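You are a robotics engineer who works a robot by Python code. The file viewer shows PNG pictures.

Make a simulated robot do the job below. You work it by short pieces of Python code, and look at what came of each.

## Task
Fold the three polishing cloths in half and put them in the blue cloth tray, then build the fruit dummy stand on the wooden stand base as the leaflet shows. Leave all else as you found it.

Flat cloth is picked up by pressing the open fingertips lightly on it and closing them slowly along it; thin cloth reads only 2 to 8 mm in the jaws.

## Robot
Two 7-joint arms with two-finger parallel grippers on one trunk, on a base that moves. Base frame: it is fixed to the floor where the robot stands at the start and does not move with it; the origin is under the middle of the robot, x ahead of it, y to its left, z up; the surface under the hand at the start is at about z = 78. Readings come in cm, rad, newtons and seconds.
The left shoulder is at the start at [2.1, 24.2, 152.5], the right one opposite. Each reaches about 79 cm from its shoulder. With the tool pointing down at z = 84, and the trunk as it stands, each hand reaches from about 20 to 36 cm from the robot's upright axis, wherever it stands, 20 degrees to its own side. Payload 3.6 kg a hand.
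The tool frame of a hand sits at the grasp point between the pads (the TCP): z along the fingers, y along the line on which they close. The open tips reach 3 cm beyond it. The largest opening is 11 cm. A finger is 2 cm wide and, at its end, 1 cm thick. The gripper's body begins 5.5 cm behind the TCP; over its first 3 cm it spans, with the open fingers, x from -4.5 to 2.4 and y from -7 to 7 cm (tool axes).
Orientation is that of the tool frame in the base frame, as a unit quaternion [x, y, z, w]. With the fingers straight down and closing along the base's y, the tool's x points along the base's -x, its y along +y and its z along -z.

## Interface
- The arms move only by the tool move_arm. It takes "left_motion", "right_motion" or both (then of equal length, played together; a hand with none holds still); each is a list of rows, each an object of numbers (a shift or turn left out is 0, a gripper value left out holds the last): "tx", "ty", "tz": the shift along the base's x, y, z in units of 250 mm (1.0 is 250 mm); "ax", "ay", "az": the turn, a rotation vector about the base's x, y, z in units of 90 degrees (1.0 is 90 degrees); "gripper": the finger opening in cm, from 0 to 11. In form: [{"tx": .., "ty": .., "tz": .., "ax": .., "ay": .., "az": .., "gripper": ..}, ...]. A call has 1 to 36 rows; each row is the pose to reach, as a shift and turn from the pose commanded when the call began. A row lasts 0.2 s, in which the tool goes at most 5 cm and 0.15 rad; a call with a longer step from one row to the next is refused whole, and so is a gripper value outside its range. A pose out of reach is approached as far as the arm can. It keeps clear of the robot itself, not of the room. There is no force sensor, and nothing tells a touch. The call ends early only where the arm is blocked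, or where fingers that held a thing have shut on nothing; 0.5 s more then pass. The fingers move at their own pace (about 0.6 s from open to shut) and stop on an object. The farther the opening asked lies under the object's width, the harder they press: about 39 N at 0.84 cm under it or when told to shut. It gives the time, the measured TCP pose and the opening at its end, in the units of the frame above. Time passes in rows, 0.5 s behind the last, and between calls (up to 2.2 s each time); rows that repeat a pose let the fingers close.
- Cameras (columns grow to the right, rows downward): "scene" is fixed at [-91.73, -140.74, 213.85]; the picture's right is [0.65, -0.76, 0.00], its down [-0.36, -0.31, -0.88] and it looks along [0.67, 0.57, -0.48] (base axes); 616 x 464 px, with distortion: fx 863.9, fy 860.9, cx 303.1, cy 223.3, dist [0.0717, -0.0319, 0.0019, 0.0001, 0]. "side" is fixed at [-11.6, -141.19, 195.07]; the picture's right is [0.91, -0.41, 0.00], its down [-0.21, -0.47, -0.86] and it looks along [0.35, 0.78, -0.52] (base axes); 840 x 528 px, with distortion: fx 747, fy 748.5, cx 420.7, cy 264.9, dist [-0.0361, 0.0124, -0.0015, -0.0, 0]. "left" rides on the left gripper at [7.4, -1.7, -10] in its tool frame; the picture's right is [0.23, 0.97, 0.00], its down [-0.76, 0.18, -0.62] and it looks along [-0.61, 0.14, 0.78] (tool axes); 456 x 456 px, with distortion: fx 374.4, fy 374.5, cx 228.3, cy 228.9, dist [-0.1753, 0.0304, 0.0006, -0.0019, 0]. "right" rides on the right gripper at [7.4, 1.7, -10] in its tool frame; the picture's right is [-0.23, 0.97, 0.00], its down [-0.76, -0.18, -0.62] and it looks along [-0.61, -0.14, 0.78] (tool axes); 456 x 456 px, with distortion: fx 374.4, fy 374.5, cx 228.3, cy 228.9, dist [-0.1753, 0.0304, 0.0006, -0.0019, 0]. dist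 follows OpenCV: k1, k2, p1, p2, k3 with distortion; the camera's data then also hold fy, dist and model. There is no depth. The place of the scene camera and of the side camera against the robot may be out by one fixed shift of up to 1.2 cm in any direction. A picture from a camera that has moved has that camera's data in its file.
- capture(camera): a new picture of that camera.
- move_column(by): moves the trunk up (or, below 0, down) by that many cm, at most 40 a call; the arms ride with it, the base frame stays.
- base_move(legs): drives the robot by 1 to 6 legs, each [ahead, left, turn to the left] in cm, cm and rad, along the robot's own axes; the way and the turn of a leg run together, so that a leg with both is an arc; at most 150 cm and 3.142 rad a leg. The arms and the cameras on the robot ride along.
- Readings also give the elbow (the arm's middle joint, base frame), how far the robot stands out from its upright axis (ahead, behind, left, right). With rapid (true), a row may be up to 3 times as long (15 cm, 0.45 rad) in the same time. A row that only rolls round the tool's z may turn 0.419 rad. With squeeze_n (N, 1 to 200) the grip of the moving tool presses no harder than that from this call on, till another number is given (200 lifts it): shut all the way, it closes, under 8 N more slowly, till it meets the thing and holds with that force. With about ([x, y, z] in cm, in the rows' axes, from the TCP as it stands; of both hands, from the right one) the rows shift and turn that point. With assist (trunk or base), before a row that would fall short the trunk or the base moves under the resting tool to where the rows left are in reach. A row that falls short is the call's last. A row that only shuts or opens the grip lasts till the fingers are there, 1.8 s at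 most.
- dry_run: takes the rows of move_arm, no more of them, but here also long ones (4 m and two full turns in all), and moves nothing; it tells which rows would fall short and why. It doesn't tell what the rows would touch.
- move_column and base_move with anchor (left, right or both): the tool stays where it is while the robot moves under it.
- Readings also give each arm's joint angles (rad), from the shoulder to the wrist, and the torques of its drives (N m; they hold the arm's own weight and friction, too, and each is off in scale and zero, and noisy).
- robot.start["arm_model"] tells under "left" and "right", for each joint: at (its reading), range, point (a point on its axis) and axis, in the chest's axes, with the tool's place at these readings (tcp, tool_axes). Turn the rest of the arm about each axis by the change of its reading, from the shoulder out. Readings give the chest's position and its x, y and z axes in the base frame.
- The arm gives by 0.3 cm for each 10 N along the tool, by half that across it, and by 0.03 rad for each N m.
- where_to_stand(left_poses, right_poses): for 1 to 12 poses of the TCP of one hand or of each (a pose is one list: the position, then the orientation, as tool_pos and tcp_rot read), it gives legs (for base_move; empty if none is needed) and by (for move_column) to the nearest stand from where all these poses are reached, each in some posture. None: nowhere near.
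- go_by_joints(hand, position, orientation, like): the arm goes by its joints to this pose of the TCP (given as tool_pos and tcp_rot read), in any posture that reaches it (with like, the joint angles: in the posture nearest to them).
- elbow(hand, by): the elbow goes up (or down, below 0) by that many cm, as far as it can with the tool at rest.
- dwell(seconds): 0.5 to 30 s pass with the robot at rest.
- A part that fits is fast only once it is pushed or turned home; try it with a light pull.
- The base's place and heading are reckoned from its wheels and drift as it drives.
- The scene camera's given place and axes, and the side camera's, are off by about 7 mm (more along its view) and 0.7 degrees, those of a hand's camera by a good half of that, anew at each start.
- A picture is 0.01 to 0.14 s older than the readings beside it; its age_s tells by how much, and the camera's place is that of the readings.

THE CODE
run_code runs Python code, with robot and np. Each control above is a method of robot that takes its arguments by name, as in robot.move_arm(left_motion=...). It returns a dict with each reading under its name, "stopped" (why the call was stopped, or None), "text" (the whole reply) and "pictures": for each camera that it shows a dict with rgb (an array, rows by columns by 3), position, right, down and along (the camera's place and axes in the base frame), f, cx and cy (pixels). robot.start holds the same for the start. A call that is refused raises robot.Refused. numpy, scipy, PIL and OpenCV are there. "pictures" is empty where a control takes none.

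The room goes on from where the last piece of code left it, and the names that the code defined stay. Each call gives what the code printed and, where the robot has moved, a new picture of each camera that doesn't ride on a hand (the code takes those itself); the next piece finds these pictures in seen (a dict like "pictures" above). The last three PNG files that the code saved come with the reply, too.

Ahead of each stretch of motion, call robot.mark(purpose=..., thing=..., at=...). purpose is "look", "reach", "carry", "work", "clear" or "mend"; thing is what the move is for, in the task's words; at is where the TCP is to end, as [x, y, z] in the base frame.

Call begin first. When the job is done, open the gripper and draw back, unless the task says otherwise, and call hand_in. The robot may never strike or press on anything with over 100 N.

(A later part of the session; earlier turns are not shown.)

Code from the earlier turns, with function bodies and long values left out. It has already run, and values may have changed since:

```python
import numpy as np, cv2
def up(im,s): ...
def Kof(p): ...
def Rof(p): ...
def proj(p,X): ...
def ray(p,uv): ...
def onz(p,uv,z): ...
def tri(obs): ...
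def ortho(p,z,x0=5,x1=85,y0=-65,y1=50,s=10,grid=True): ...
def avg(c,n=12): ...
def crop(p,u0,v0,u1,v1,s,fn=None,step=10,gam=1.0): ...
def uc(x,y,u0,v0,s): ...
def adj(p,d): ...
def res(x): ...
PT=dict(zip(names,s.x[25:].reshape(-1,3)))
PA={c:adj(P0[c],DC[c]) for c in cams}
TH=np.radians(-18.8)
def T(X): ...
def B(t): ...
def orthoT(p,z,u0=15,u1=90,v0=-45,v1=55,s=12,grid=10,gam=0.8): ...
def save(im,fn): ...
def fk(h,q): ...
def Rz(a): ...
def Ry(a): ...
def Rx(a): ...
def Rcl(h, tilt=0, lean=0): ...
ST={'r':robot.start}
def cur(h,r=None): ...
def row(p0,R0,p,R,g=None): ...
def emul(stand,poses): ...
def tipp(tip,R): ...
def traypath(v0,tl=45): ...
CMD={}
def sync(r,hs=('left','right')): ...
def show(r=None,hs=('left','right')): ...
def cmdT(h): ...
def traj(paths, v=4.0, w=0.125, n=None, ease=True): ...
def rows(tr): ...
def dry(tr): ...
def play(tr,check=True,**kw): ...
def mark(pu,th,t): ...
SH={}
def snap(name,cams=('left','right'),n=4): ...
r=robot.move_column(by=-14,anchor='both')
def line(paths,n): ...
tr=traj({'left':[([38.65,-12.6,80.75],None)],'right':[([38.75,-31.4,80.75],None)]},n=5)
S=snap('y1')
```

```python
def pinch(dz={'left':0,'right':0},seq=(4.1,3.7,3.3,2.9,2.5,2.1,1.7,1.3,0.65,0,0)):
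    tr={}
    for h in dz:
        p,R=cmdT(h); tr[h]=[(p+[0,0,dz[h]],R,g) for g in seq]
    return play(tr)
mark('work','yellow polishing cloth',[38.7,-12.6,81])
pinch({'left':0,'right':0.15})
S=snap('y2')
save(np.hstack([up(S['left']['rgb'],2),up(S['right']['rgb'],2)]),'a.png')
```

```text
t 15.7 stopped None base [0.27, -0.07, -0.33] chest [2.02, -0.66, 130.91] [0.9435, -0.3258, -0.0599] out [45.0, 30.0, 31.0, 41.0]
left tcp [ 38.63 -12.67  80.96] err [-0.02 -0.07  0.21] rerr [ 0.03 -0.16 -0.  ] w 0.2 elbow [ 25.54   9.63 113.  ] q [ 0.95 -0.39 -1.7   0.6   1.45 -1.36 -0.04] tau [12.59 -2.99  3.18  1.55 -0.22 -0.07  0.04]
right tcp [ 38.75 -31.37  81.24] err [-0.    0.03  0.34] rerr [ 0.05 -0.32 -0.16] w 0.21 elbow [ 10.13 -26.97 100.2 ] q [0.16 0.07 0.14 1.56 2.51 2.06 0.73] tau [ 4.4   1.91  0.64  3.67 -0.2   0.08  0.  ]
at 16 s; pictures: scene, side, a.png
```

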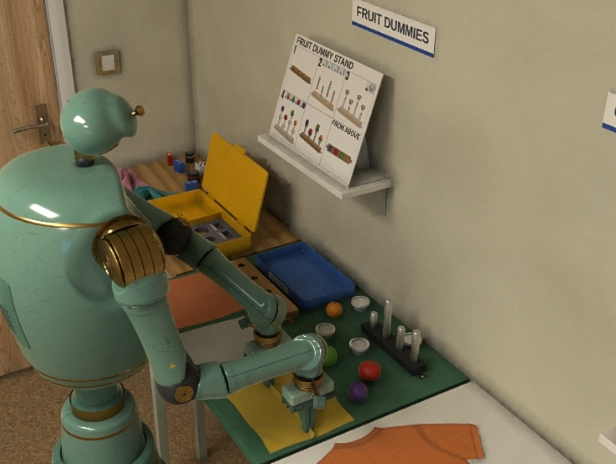

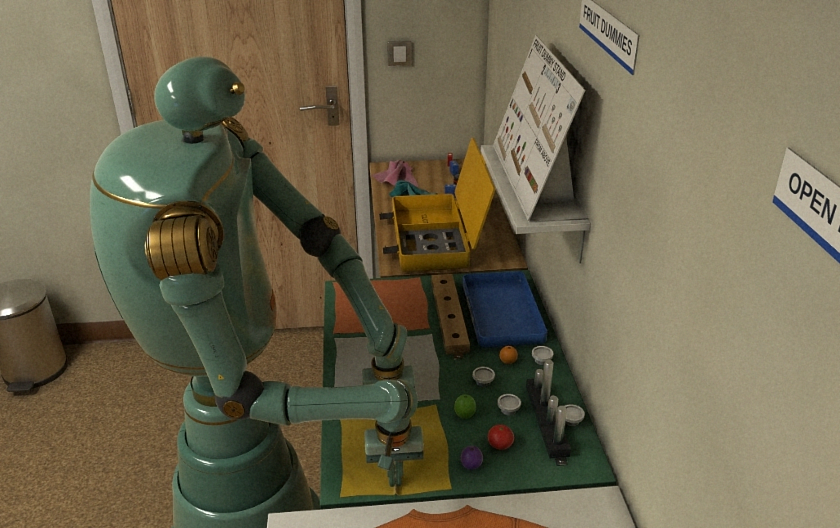

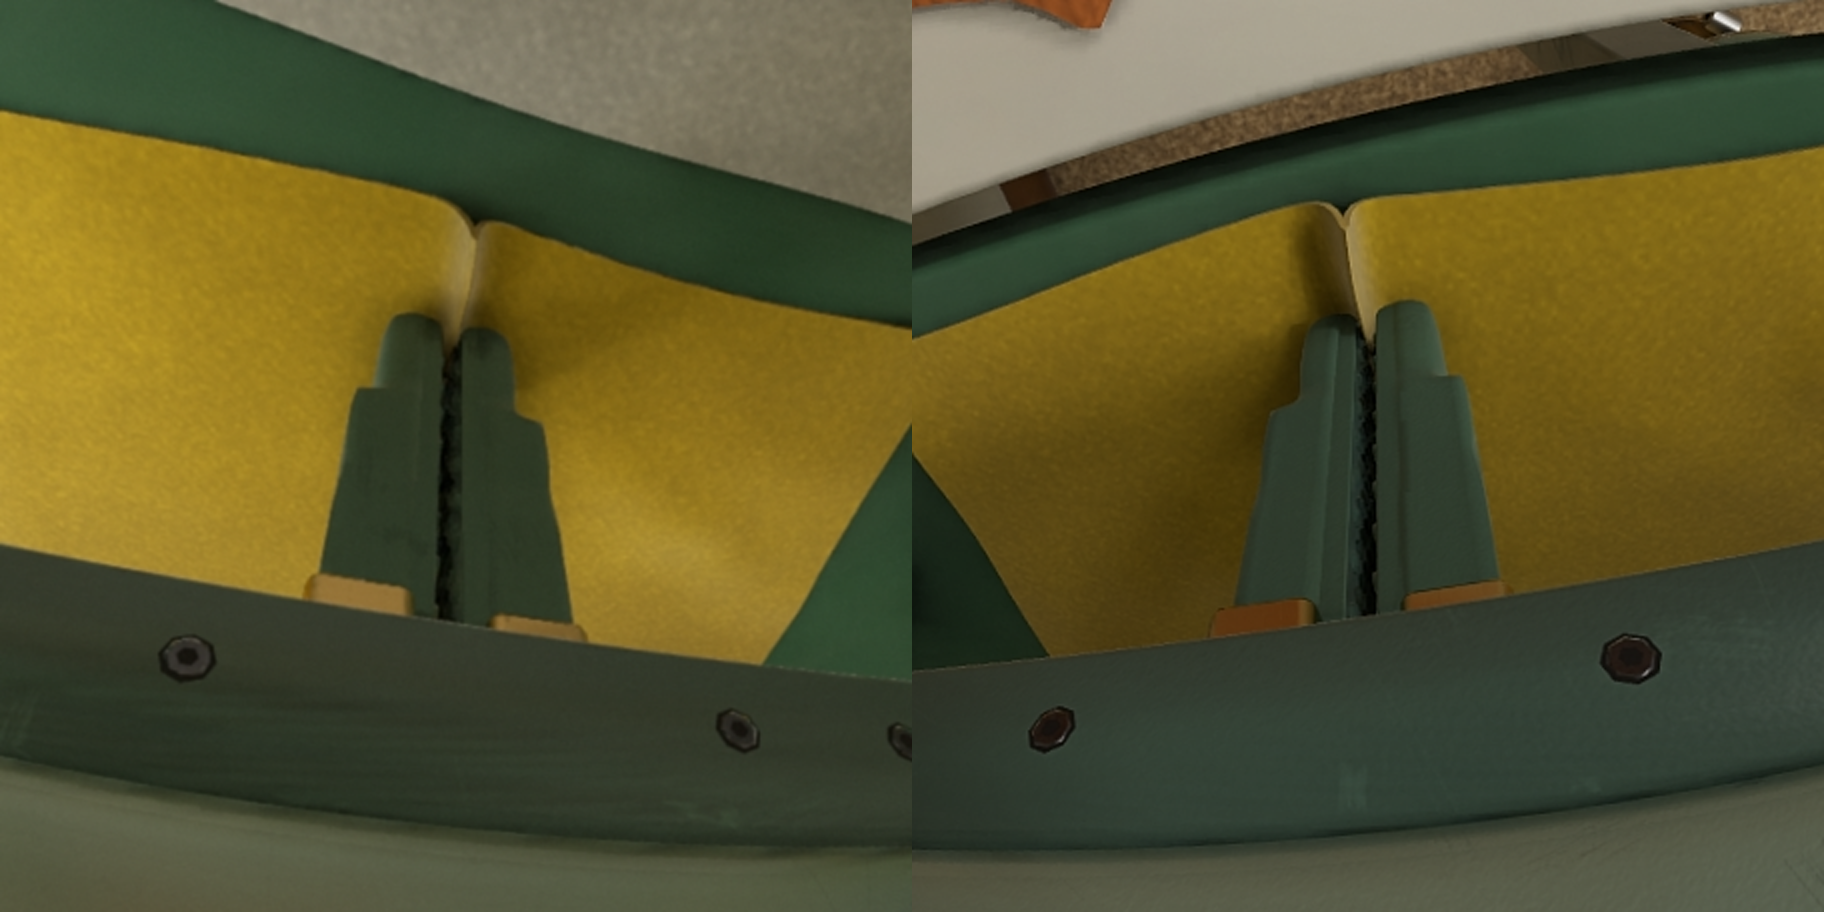

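```python
print('foot',T(onz(PA['scene'],uc(807,1042,0,200,4),0)),T(onz(PA['scene'],uc(785,1035,0,200,4),0)),T(onz(PA['scene'],uc(829,1035,0,200,4),0)))
def onv(p,uv,ax,val):
    d=T(ray(p,uv)[0]); o=T(p['position']); return o+d*(val-o[ax])/d[ax]
for vv in (39,41,43): print(vv,onv(PA['scene'],uc(597,700,0,200,4),1,vv),onv(PA['scene'],uc(650,700,0,200,4),1,vv))
mark('work','yellow polishing cloth',[40,-12.6,97])
pl,_=cmdT('left');pr,_=cmdT('right')
tr=traj({'left':[tipp([38.65,-12.5,84],Rcl('left')),tipp([41,-12.5,95],Rcl('left',20))],'right':[tipp([38.75,-31.5,84],Rcl('right')),tipp([41,-31.5,95],Rcl('right',20))]},v=2.0)
play(tr)
S=snap('y3',('left','right','side','scene'))
save(np.hstack([up(S['left']['rgb'],2),up(S['right']['rgb'],2)]),'a.png')
save(np.hstack([crop(S['side'],310,300,490,510,4,gam=0.8),crop(S['scene'],190,254,400,464,4,gam=0.8)]),'b.png')
```

```text
foot [45.19 49.65  0.  ] [43.91 51.4   0.  ] [47.18 49.45  0.  ]
39 [25.87 39.   51.72] [29.98 39.   50.08]
41 [26.54 41.   50.11] [30.68 41.   48.45]
43 [27.2 43.  48.5] [31.39 43.   46.83]
t 18.4 stopped None base [0.27, -0.07, -0.33] chest [2.13, -0.76, 130.85] [0.9435, -0.3258, -0.0611] out [43.0, 30.0, 30.0, 42.0]
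left tcp [ 39.95 -12.5   97.85] err [-0.02 -0.    0.03] rerr [-0.3  -0.03 -0.1 ] w 0.2 elbow [ 32.83  16.14 120.51] q [ 1.3  -0.16 -1.72  1.44  1.45 -1.77  0.67] tau [15.91 -0.85  7.95  1.38 -0.17 -0.76  0.06]
right tcp [ 39.95 -31.41  97.79] err [-0.02  0.09 -0.03] rerr [0.31 0.09 0.11] w 0.21 elbow [  8.84 -30.9  100.49] q [0.12 0.21 0.13 2.15 2.49 2.39 0.67] tau [ 6.56  4.09  2.72  5.63 -0.62 -0.66  0.01]
at 19 s; pictures: scene, side, a.png, b.png
```

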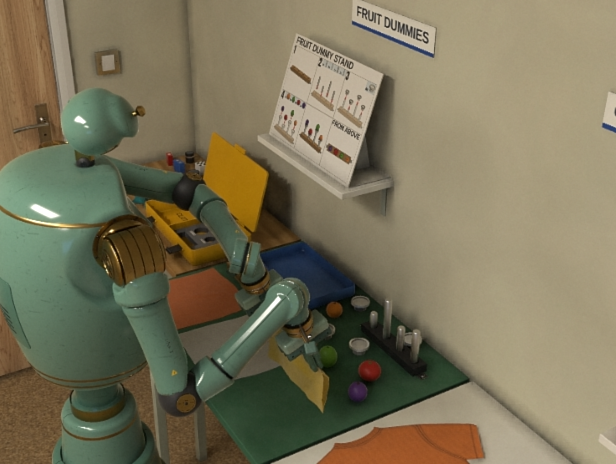

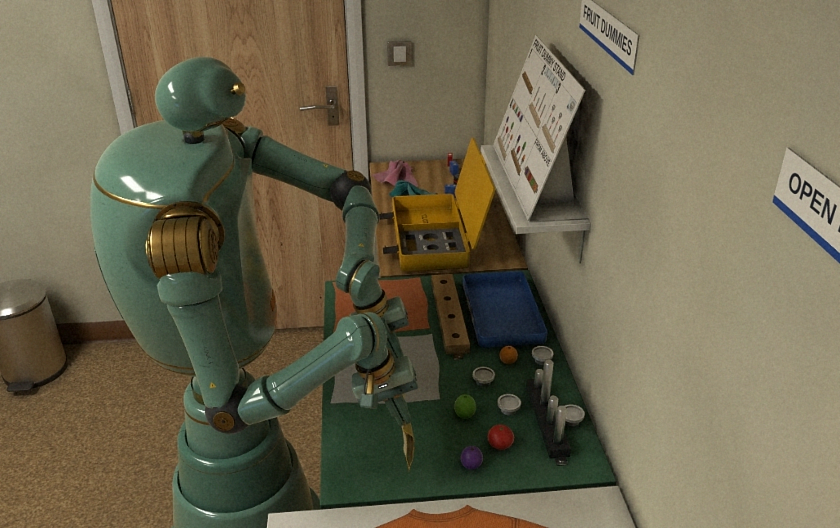

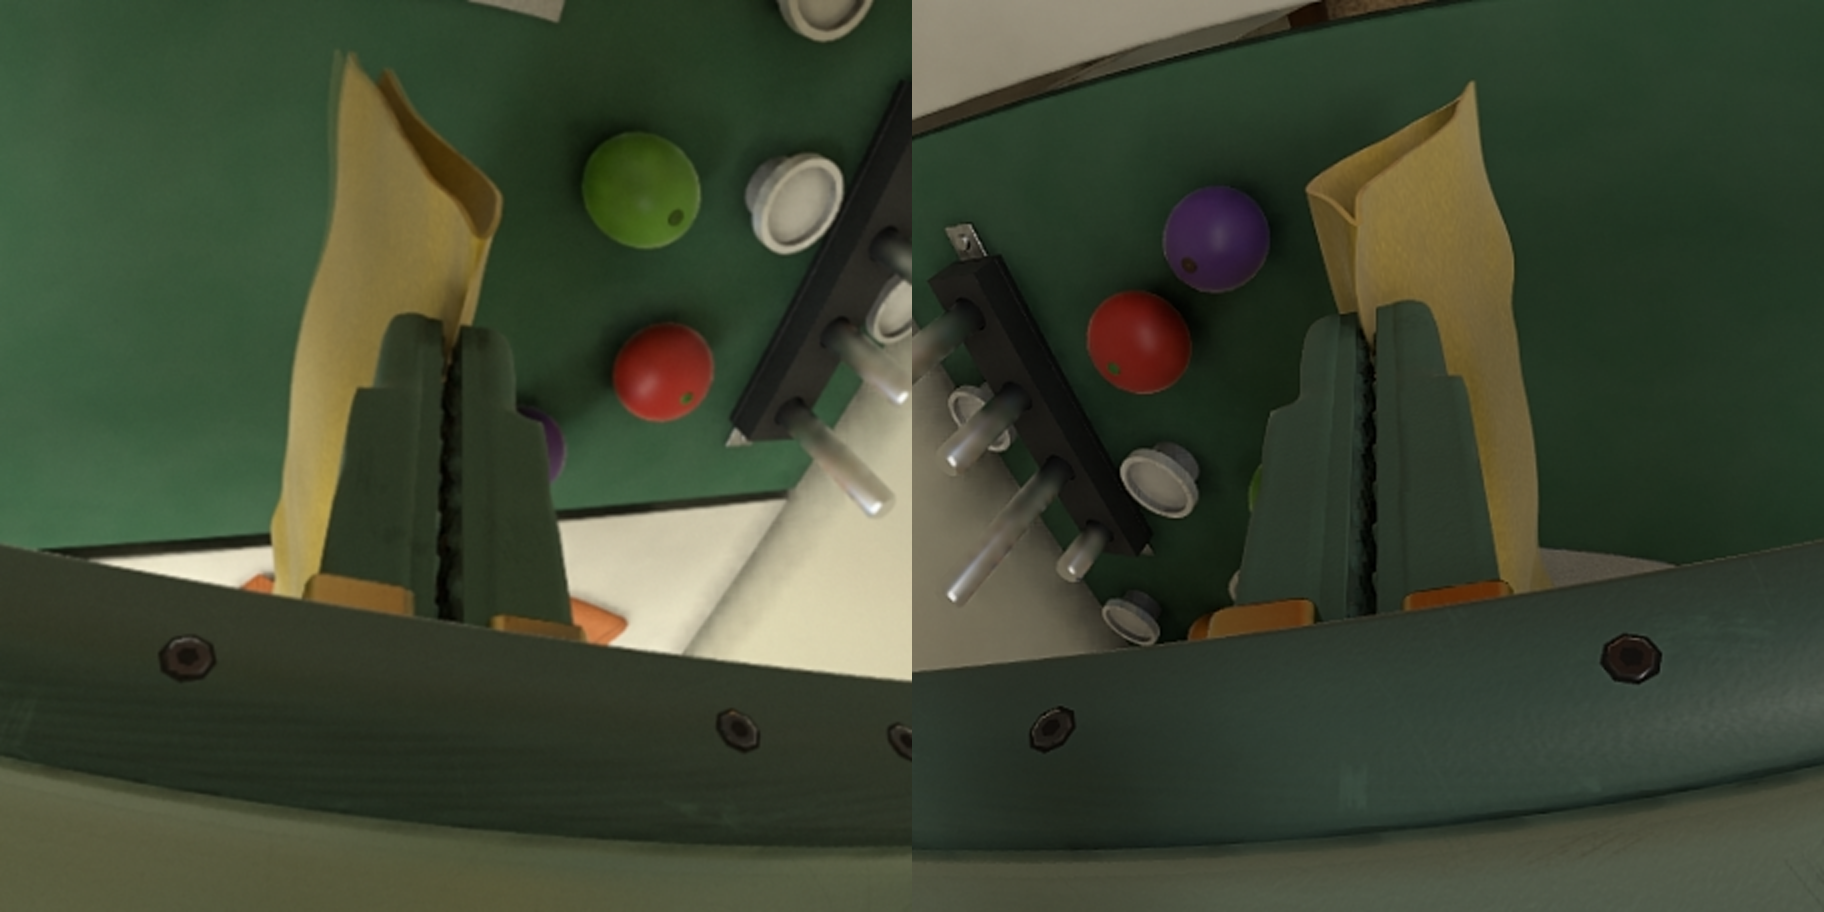

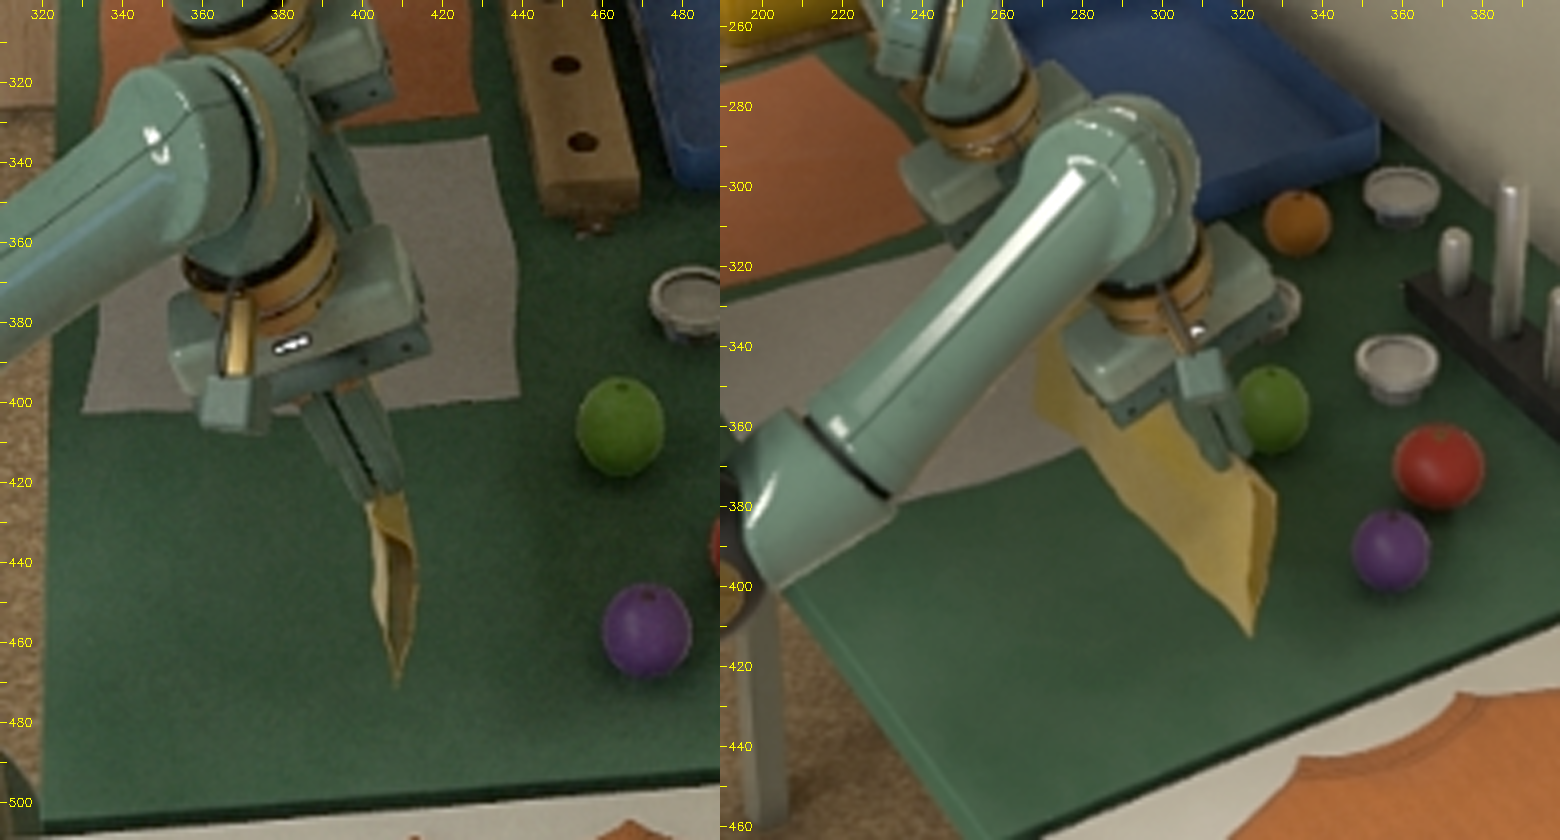

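```python
X,e=tri([(S['side'],uc(397,686,310,300,4)),(S['scene'],uc(531,637,190,254,4))]); print('corner',T(X),e)
for a,b in [((493.5,188),(268,172)),((472,137),(213,132)),((468,251),(251,232))]:
    X,e=tri([(S['side'],a),(S['scene'],b)]); print('box',T(X),e)
def emul(stand,poses,dz=0):
    ub,vb,psi=stand; x,y,hd=ST['r']['robot x, y, heading']; M=Rz(np.degrees(hd)-psi); mo={}
    for h in poses:
        p0,R0=CMD[h]
        mo[h+'_motion']=[row(p0,R0,M@(np.array(k[0],float)-[ub,vb,dz])+[x,y,0],M@k[1]) for k in poses[h]]
    return robot.dry_run(**mo)['text']
def traypath(tl=45,t2=35):
    o={}
    for h,s,vt in (('left',1,35.3),('right',-1,16.3)):
        o[h]=[tipp([53,vt-4,95],Rcl(h,25)),tipp([65,vt,95],Rcl(h,35)),tipp([76,vt,94],Rcl(h,tl)),tipp([76,vt,90],Rcl(h,tl)),tipp([73,vt,85],Rcl(h,tl)),tipp([67,vt,80],Rcl(h,t2))]
    return o
for stand in [(9,9,10),(10,9,10),(10,10,10),(10,10,12),(11,10,10),(11,9,12)]:
    print(stand,emul(stand,traypath()))
    print('   ',emul(stand,traypath(52,40)))
```

```text
corner [ 41.59 -33.16  83.19] [array([0.1, 0.3]), array([-0.1, -0.1])]
box [ 72.46  48.45 104.09] [array([0. , 0.1]), array([-0.,  0.])]
box [ 72.67  87.72 103.46] [array([0. , 0.2]), array([-0. , -0.1])]
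box [65.68 47.5  85.16] [array([ 0., -1.]), array([0.2, 1. ])]
(9, 9, 10) every row is in reach
    every row is in reach
(10, 9, 10) every row is in reach
    every row is in reach
(10, 10, 10) every row is in reach
    every row is in reach
(10, 10, 12) every row is in reach
    every row is in reach
(11, 10, 10) every row is in reach
    every row is in reach
(11, 9, 12) every row is in reach
    every row is in reach
at 20 s; pictures: scene, side
```

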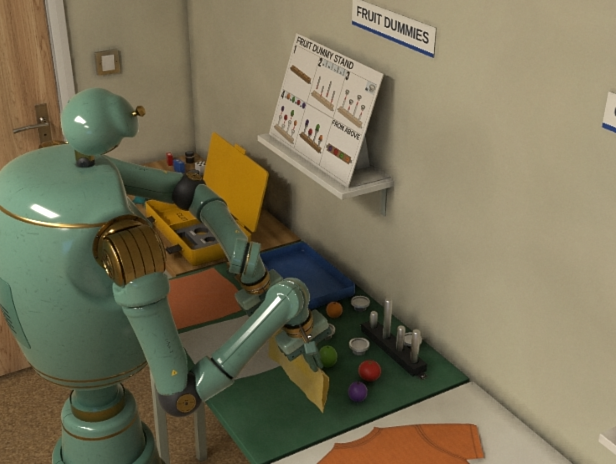

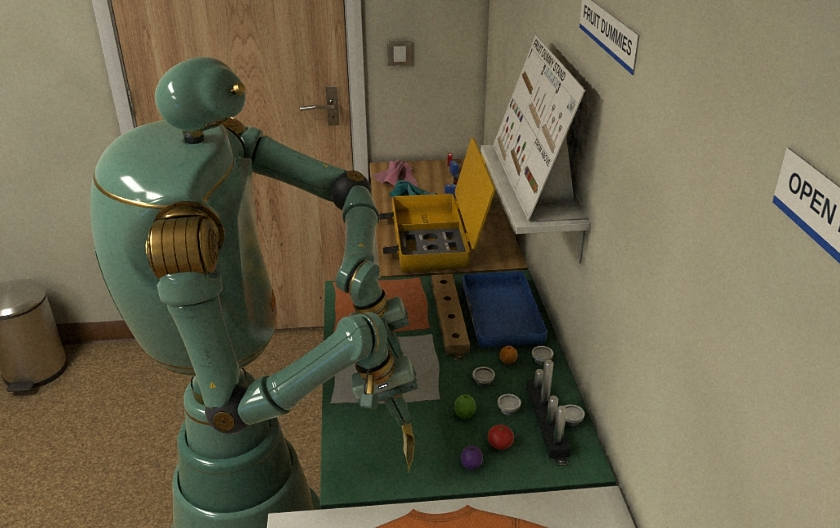

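```python
def pair(c,half,tilt,yaw=0,g=None):
    o={}
    for h,s in (('left',1),('right',-1)):
        o[h]=tipp(np.array(c,float)+Rz(yaw)@[0,s*half,0],Rz(yaw)@Rcl(h,tilt))+(g,)
    return o
def pairs(L): return {h:[k[h] for k in L] for h in ('left','right')}
for v0 in (6,33.2):
    print(emul((9,9,10),pairs([pair([38.9,v0,82],9.5,0),pair([38.9,v0,77.7],9.5,0),pair([38.9,v0,84],9.5,0),pair([41,v0,95],9.5,20),pair([52,25.5,95],9.5,25)])))
mark('carry','yellow polishing cloth',[66,35,82])
play(traj(pairs([pair([43,5,95],9.5,25,-10)]),v=3.2))
r=robot.base_move(legs=[[9,9,np.radians(10)]]) if False else None
x,y,hd=ST['r']['robot x, y, heading']; print(T([x,y,0]),np.degrees(hd-TH))
```

```text
every row is in reach
right hand would fall short: row 1, 2 (row 1: the arm would meet the robot's body; short by 9.3 cm and 0.07 rad; the last pose is in reach with the trunk moved by 10.0 cm; with assist the robot looks for a place from which the rows are in reach)
t 22.5 stopped None base [0.27, -0.07, -0.33] chest [2.11, -0.74, 130.84] [0.9435, -0.3258, -0.0609] out [46.0, 30.0, 50.0, 30.0]
left tcp [43.32 14.56 97.64] err [-0.08 -0.02 -0.08] rerr [-0.07  0.12 -0.06] w 0.2 elbow [ 27.96  42.89 122.61] q [ 1.32  0.74 -1.76  2.06  1.15 -1.44  0.19] tau [14.97  2.97  7.55  1.58 -0.48 -0.84  0.13]
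right tcp [40.09 -4.09 97.75] err [-0.02  0.05  0.03] rerr [0.   0.15 0.38] w 0.21 elbow [ 12.87 -19.18 101.1 ] q [ 0.27 -0.1  -0.68  1.94  1.96  2.38  1.4 ] tau [ 6.62 -4.87  1.46  5.73 -0.96 -0.49  0.06]
[0.28 0.02 0.  ] -0.10760723931716638
at 22 s; pictures: scene, side
```

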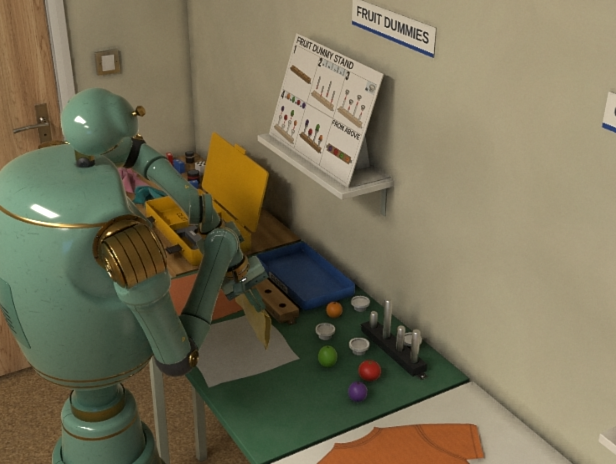

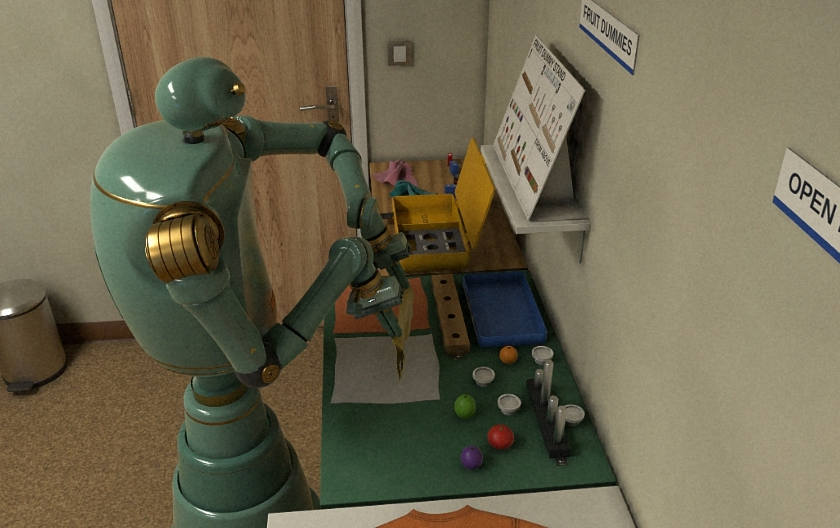

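```python
r=robot.base_move(legs=[[9.5,8.7,0.176]]); sync(r); show()
x,y,hd=ST['r']['robot x, y, heading']; print(T([x,y,0]),np.degrees(hd-TH))
S=snap('y4',('left','right','side','scene'))
save(np.hstack([up(S['left']['rgb'],2),up(S['right']['rgb'],2)]),'a.png')
save(np.hstack([orthoT(S[h],80.75,u0=45,u1=87,v0=2,v1=50,s=18,grid=5) for h in ('left','right')]),'b.png')
```

```text
t 25.1 stopped None base [11.2, 5.98, -0.151] chest [13.35, 5.65, 130.87] [0.987, -0.1488, -0.0601] out [46.0, 31.0, 50.0, 31.0]
left tcp [48.58 31.51 97.7 ] err [0. 0. 0.] rerr [0. 0. 0.] w 0.2 elbow [ 28.46  56.7  122.71] q [ 1.32  0.74 -1.76  2.06  1.15 -1.44  0.19] tau [15.18  2.45  7.59  1.2  -0.55 -0.79  0.15]
right tcp [48.78 12.53 97.75] err [0. 0. 0.] rerr [0. 0. 0.] w 0.21 elbow [ 27.09  -9.06 101.41] q [ 0.34 -0.03 -0.75  1.94  2.03  2.43  1.49] tau [ 7.23 -3.3   2.14  5.74 -0.73 -0.53  0.02]
[8.68 9.27 0.  ] 10.14833729352457
at 26 s; pictures: scene, side, a.png, b.png
```

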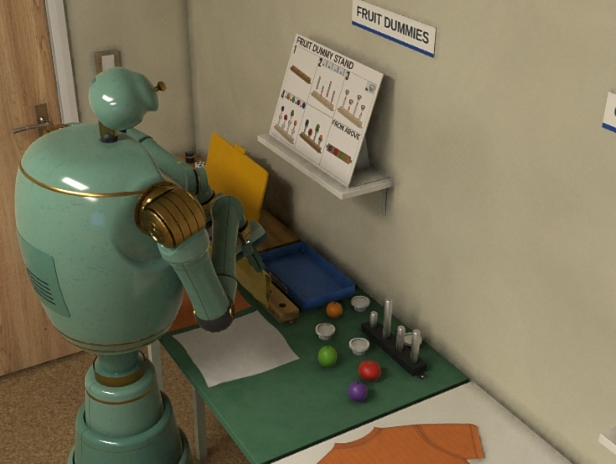

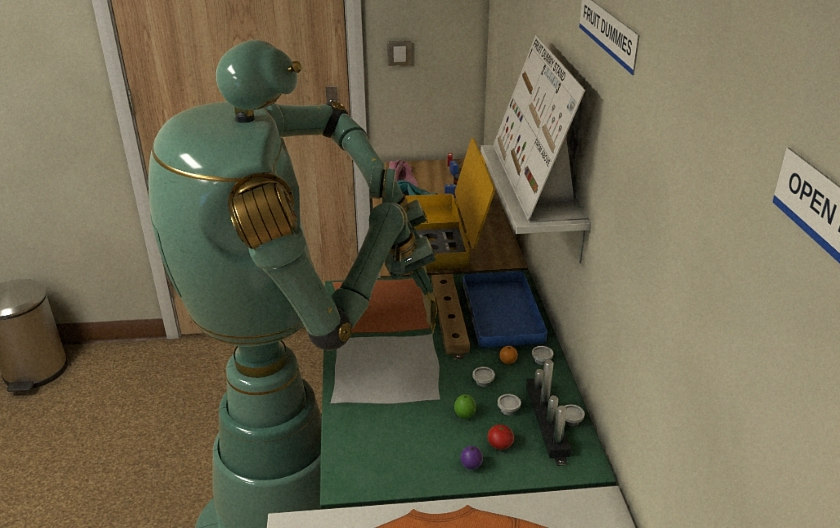

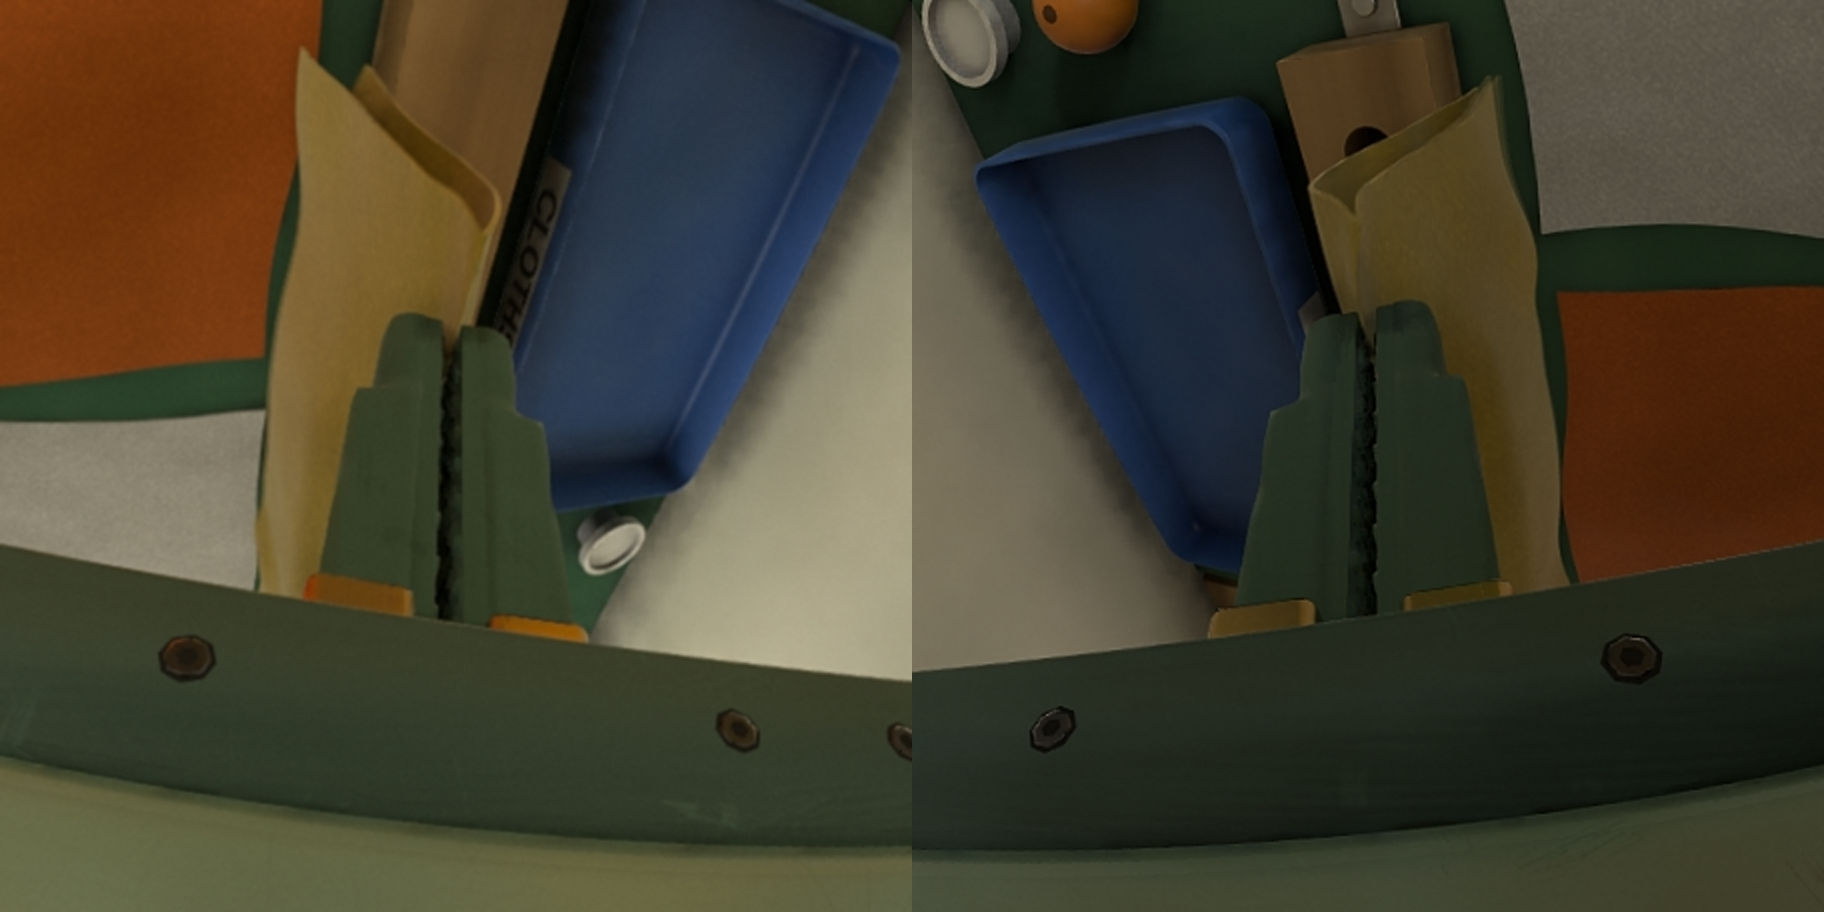

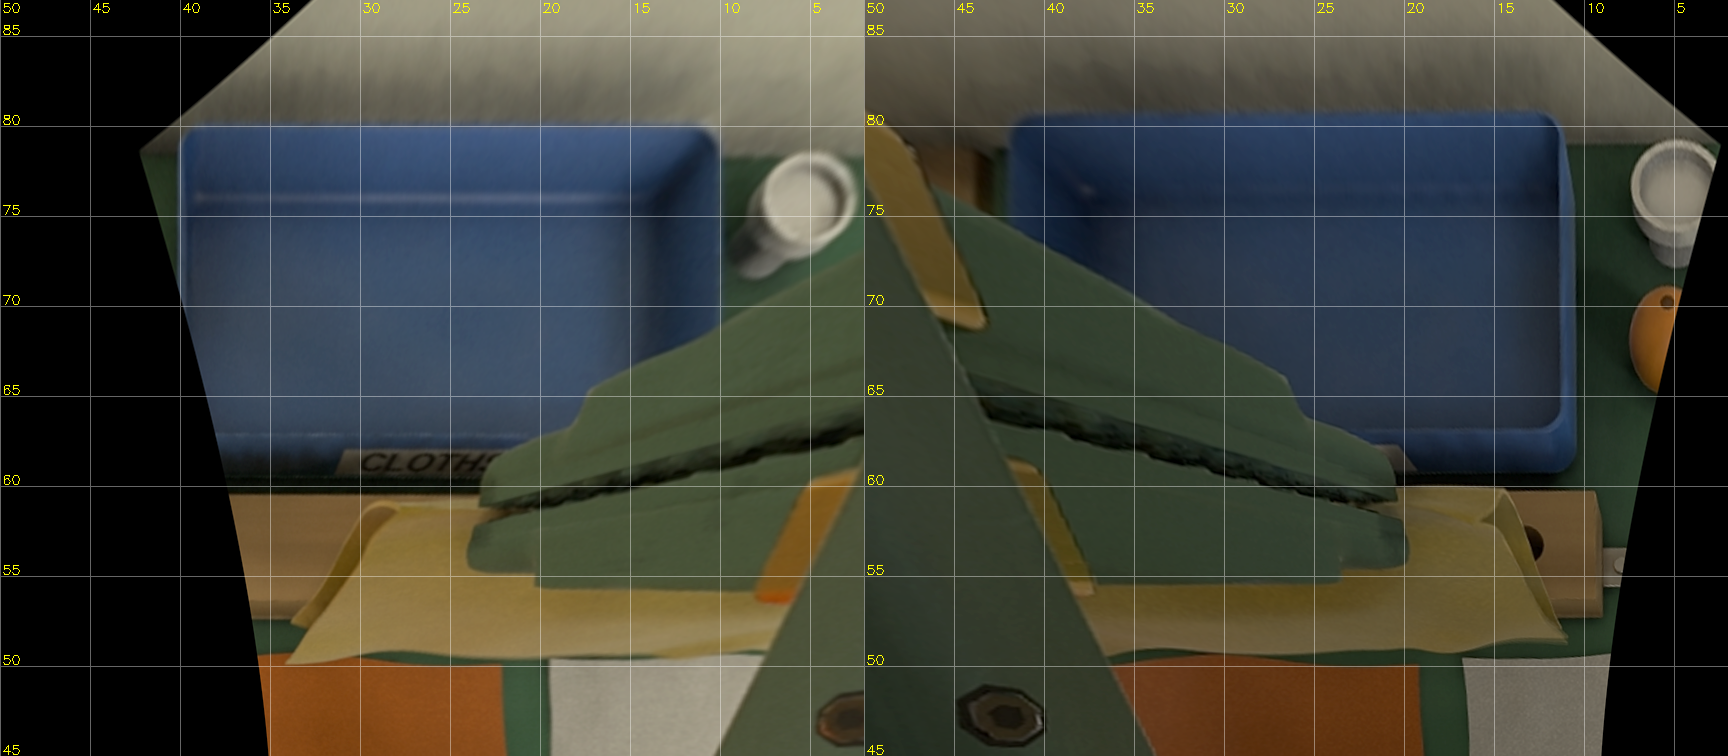

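```python
mark('carry','yellow polishing cloth',[74,35,96])
tr=traj(pairs([pair([62,25.4,95],9.5,35),pair([76.3,25.4,93.8],9.5,47)]),v=3.0)
play(tr)
S=snap('y5',('left','right','side','scene'),n=1)
save(np.hstack([up(S['left']['rgb'],2),up(S['right']['rgb'],2)]),'a.png')
save(np.hstack([crop(S['side'],400,190,580,370,5,gam=0.8),crop(S['scene'],210,160,390,340,5,gam=0.8)]),'b.png')
```

```text
t 28.9 stopped None base [11.18, 5.97, -0.151] chest [13.45, 5.66, 130.9] [0.987, -0.149, -0.0607] out [72.0, 31.0, 38.0, 31.0]
left tcp [74.17 34.92 95.78] err [ 0.07  0.02 -0.07] rerr [-0.02  0.19 -0.02] w 0.2 elbow [ 35.42  45.23 119.6 ] q [ 1.26  0.3  -1.66  0.93  0.86 -0.67 -0.42] tau [20.95  2.23  7.17  0.31 -0.52 -0.08  0.13]
right tcp [74.16 15.99 95.85] err [0.06 0.09 0.  ] rerr [0.21 0.15 0.08] w 0.21 elbow [ 37.25  -1.79 110.08] q [ 0.79 -0.23 -0.45  0.88  2.4   1.18  2.07] tau [14.15 -3.16  1.16  6.98 -0.76 -0.4   0.04]
at 29 s; pictures: scene, side, a.png, b.png
```

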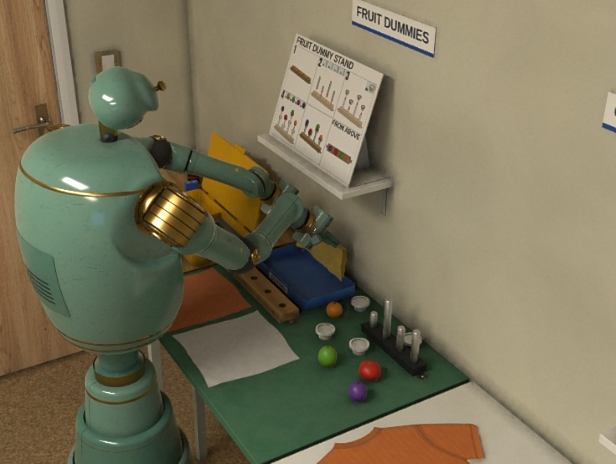

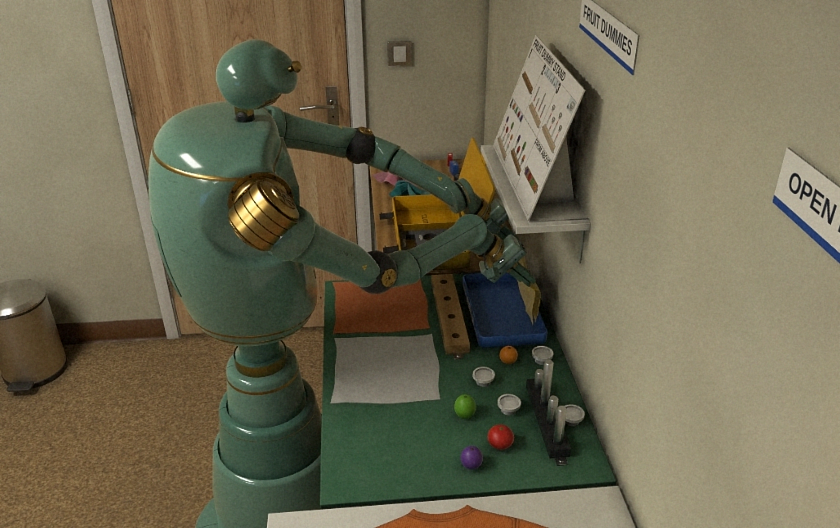

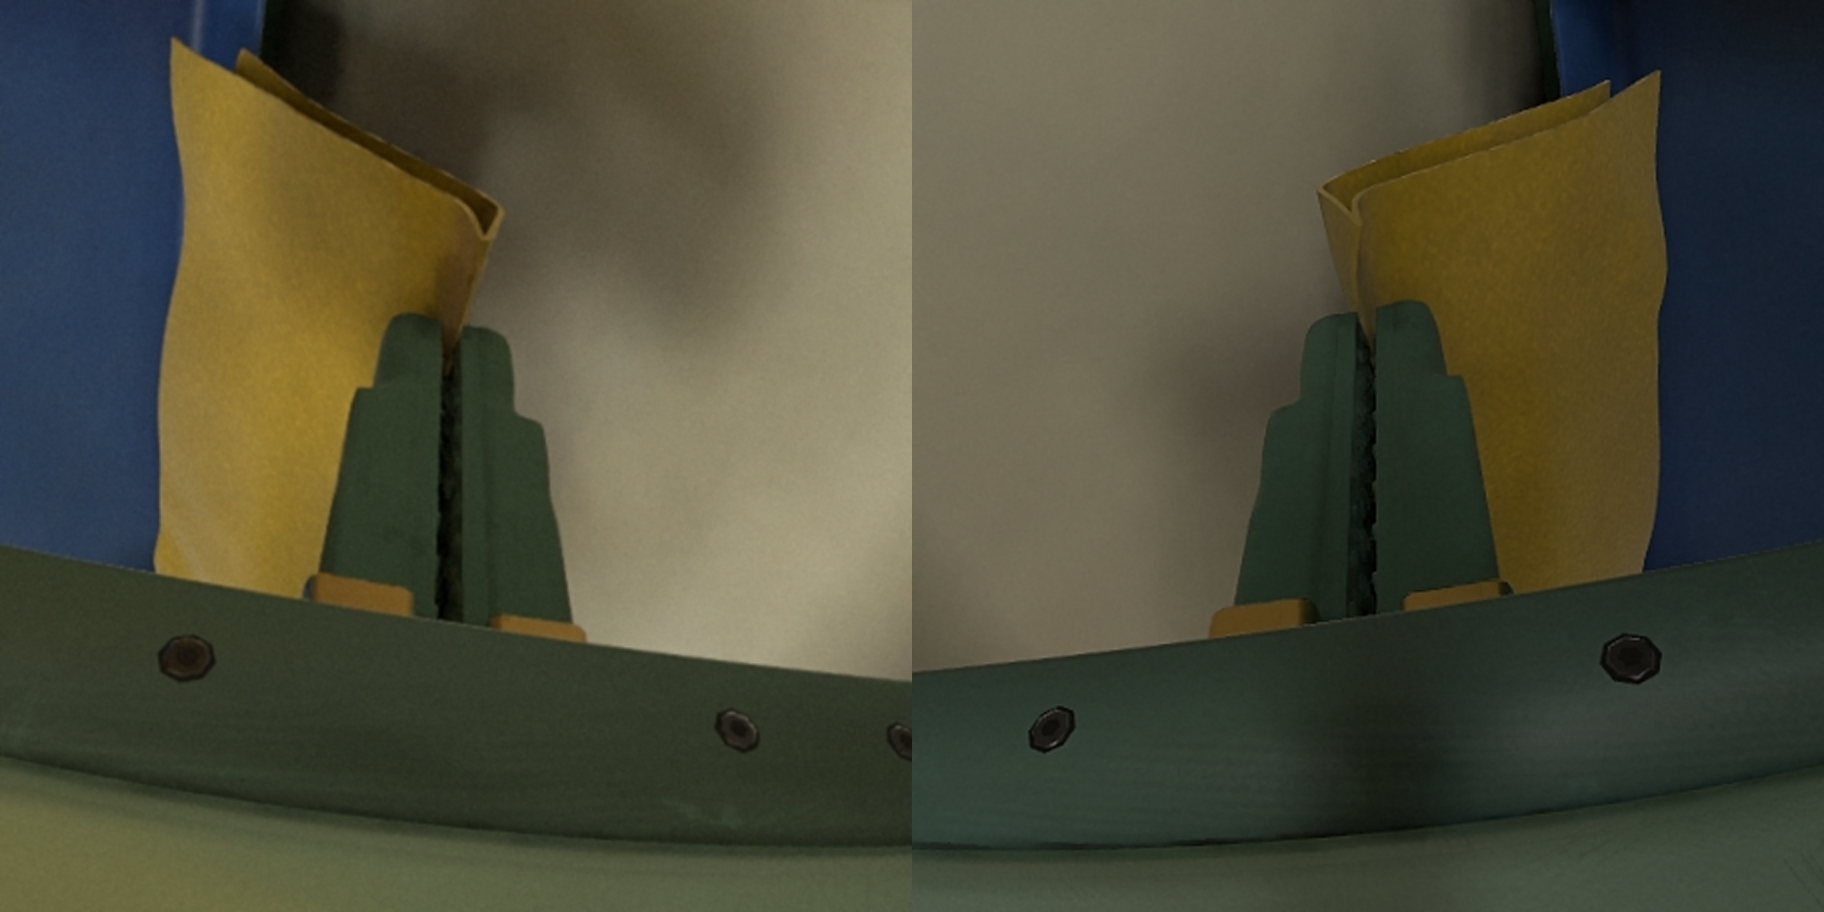

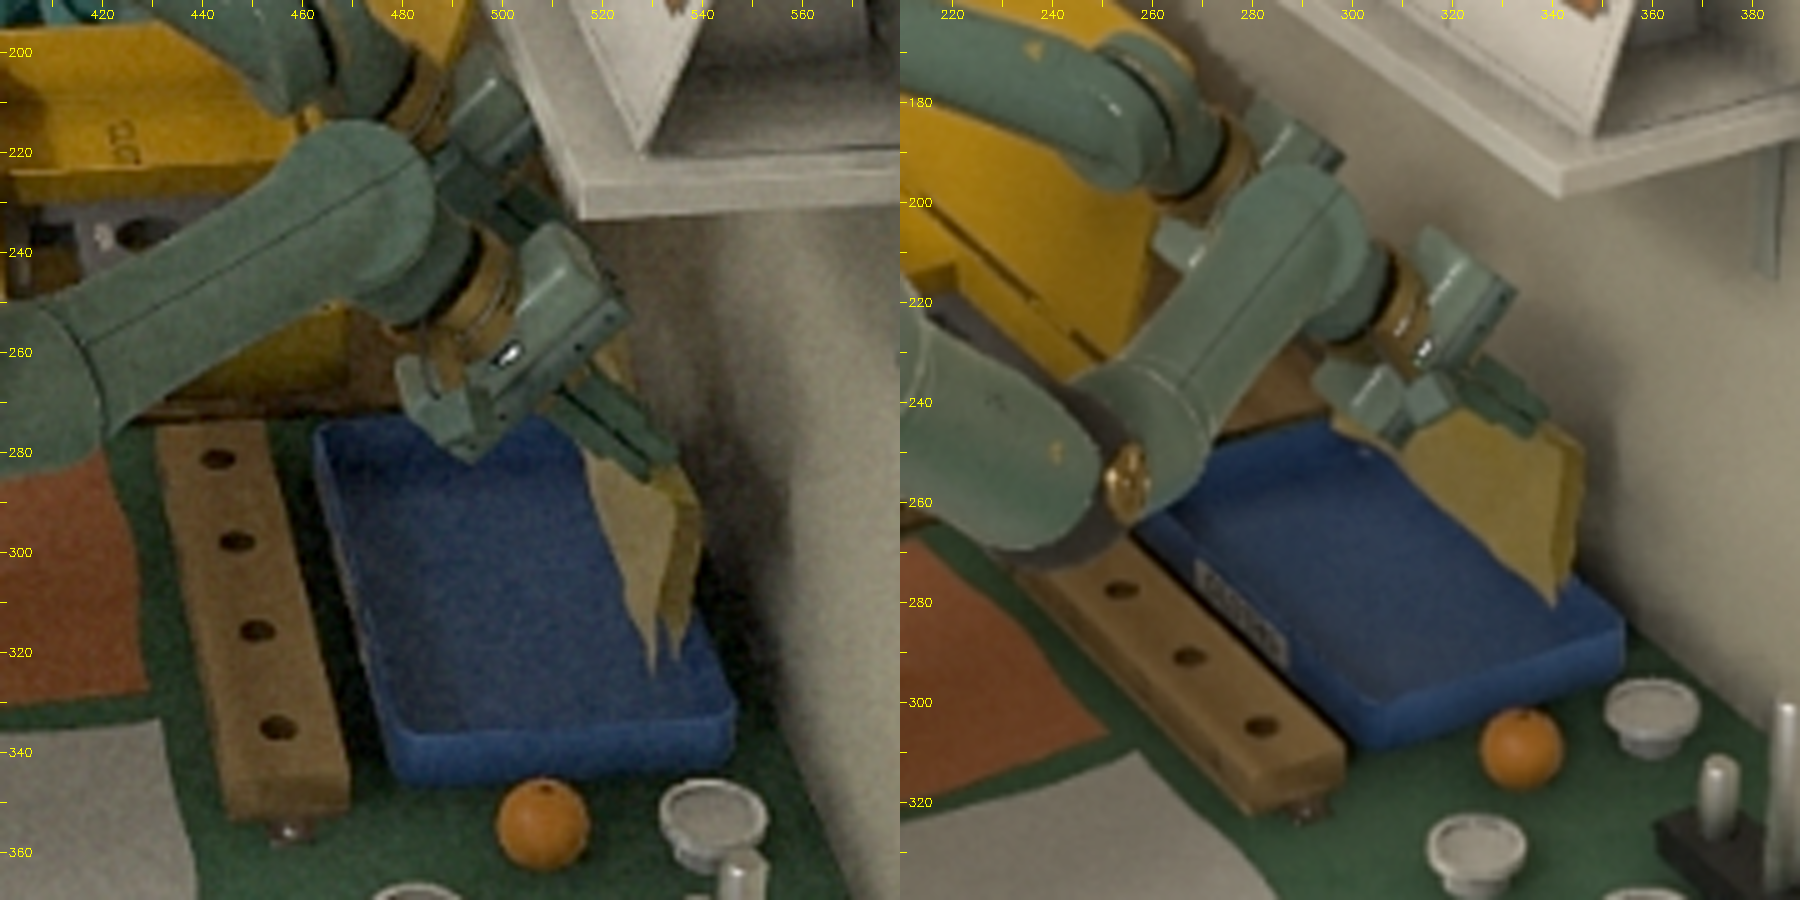

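```python
X,e=tri([(S['side'],uc(653,680,400,190,5)),(S['scene'],uc(655,610,210,160,5))]); print('near corner',T(X),e)
print('far corner',onv(S['side'],uc(678,660,400,190,5),1,T(X)[1]))
print('tips',onv(S['side'],uc(660,468,400,190,5),1,15.9))
for h,qs in (('left',[(173,38),(241,48)]),('right',[(1660-912,70),(1609-912,80)])):
    for q in qs: print(h,T(onz(S[h],uc(*q,0,0,2),82.3)))
save(np.hstack([orthoT(S[h],81.4,u0=66,u1=87,v0=2,v1=50,s=18,grid=5) for h in ('left','right')]),'b.png')
```

```text
near corner [76.32 12.73 82.65] [array([ 0. , -0.1]), array([0. , 0.2])]
far corner [77.52 12.73 83.76]
tips [76.61 15.9  93.31]
left [76.32 38.07 82.3 ]
left [78.46 37.8  82.3 ]
right [76.08 13.67 82.3 ]
right [77.71 14.   82.3 ]
at 29 s; pictures: b.png
```

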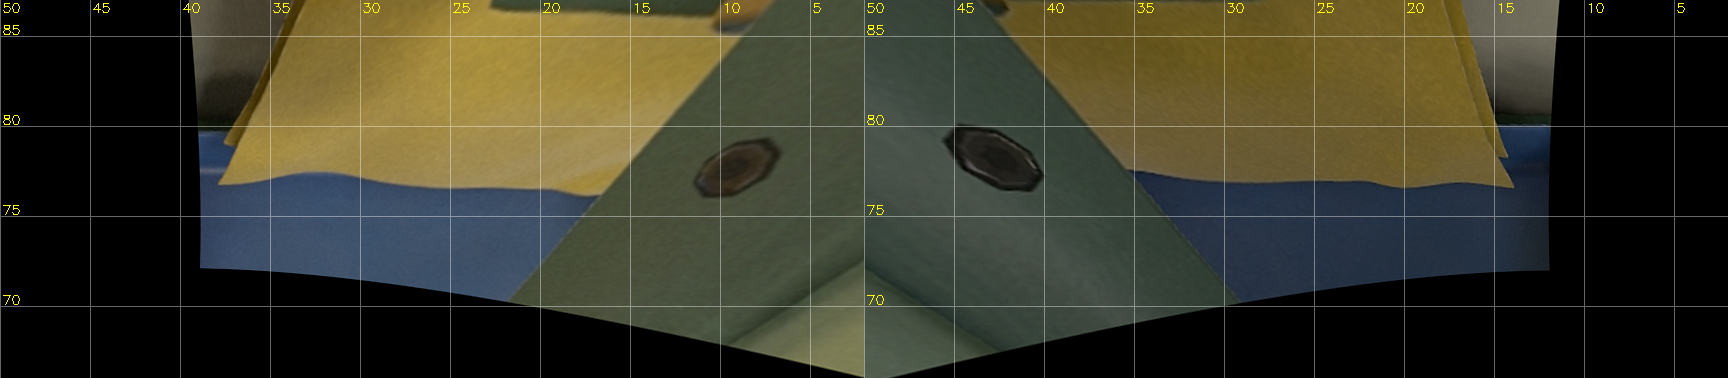

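```python
def laypath(v=25.4,dz=0,du=0):
    return pairs([pair([u+du,v,z+dz],9.5,t) for u,z,t in [(76.9,91.6,47),(76,89.8,47),(74,88.2,46),(71.5,86.2,45),(68.8,83.6,43),(66.3,81.3,42)]])
mark('carry','yellow polishing cloth',[64.3,35,83.5])
play(traj(laypath(),v=1.3))
S=snap('y6',('left','right','side','scene'),n=1)
save(np.hstack([up(S['left']['rgb'],2),up(S['right']['rgb'],2)]),'a.png')
save(np.hstack([crop(S['side'],400,190,580,370,5,gam=0.8),crop(S['scene'],210,160,390,340,5,gam=0.8)]),'b.png')
```

```text
t 32.7 stopped None base [11.18, 5.97, -0.151] chest [13.44, 5.7, 130.89] [0.987, -0.1491, -0.0607] out [62.0, 31.0, 40.0, 30.0]
left tcp [64.34 34.86 83.46] err [ 0.04 -0.04 -0.07] rerr [-0.11  0.04 -0.25] w 0.2 elbow [ 30.64  47.42 113.19] q [ 1.01  0.4  -1.65  1.09  0.51 -0.67 -0.15] tau [18.23  3.26  6.82  1.44 -0.49 -0.28  0.11]
right tcp [64.3  15.97 83.52] err [ 0.01  0.07 -0.01] rerr [ 0.33 -0.01  0.02] w 0.21 elbow [ 31.2   -3.53 104.79] q [ 0.53 -0.19 -0.59  0.93  2.34  1.1   2.29] tau [10.81 -4.01  1.32  5.82 -0.8  -0.22  0.03]
at 33 s; pictures: scene, side, a.png, b.png
```

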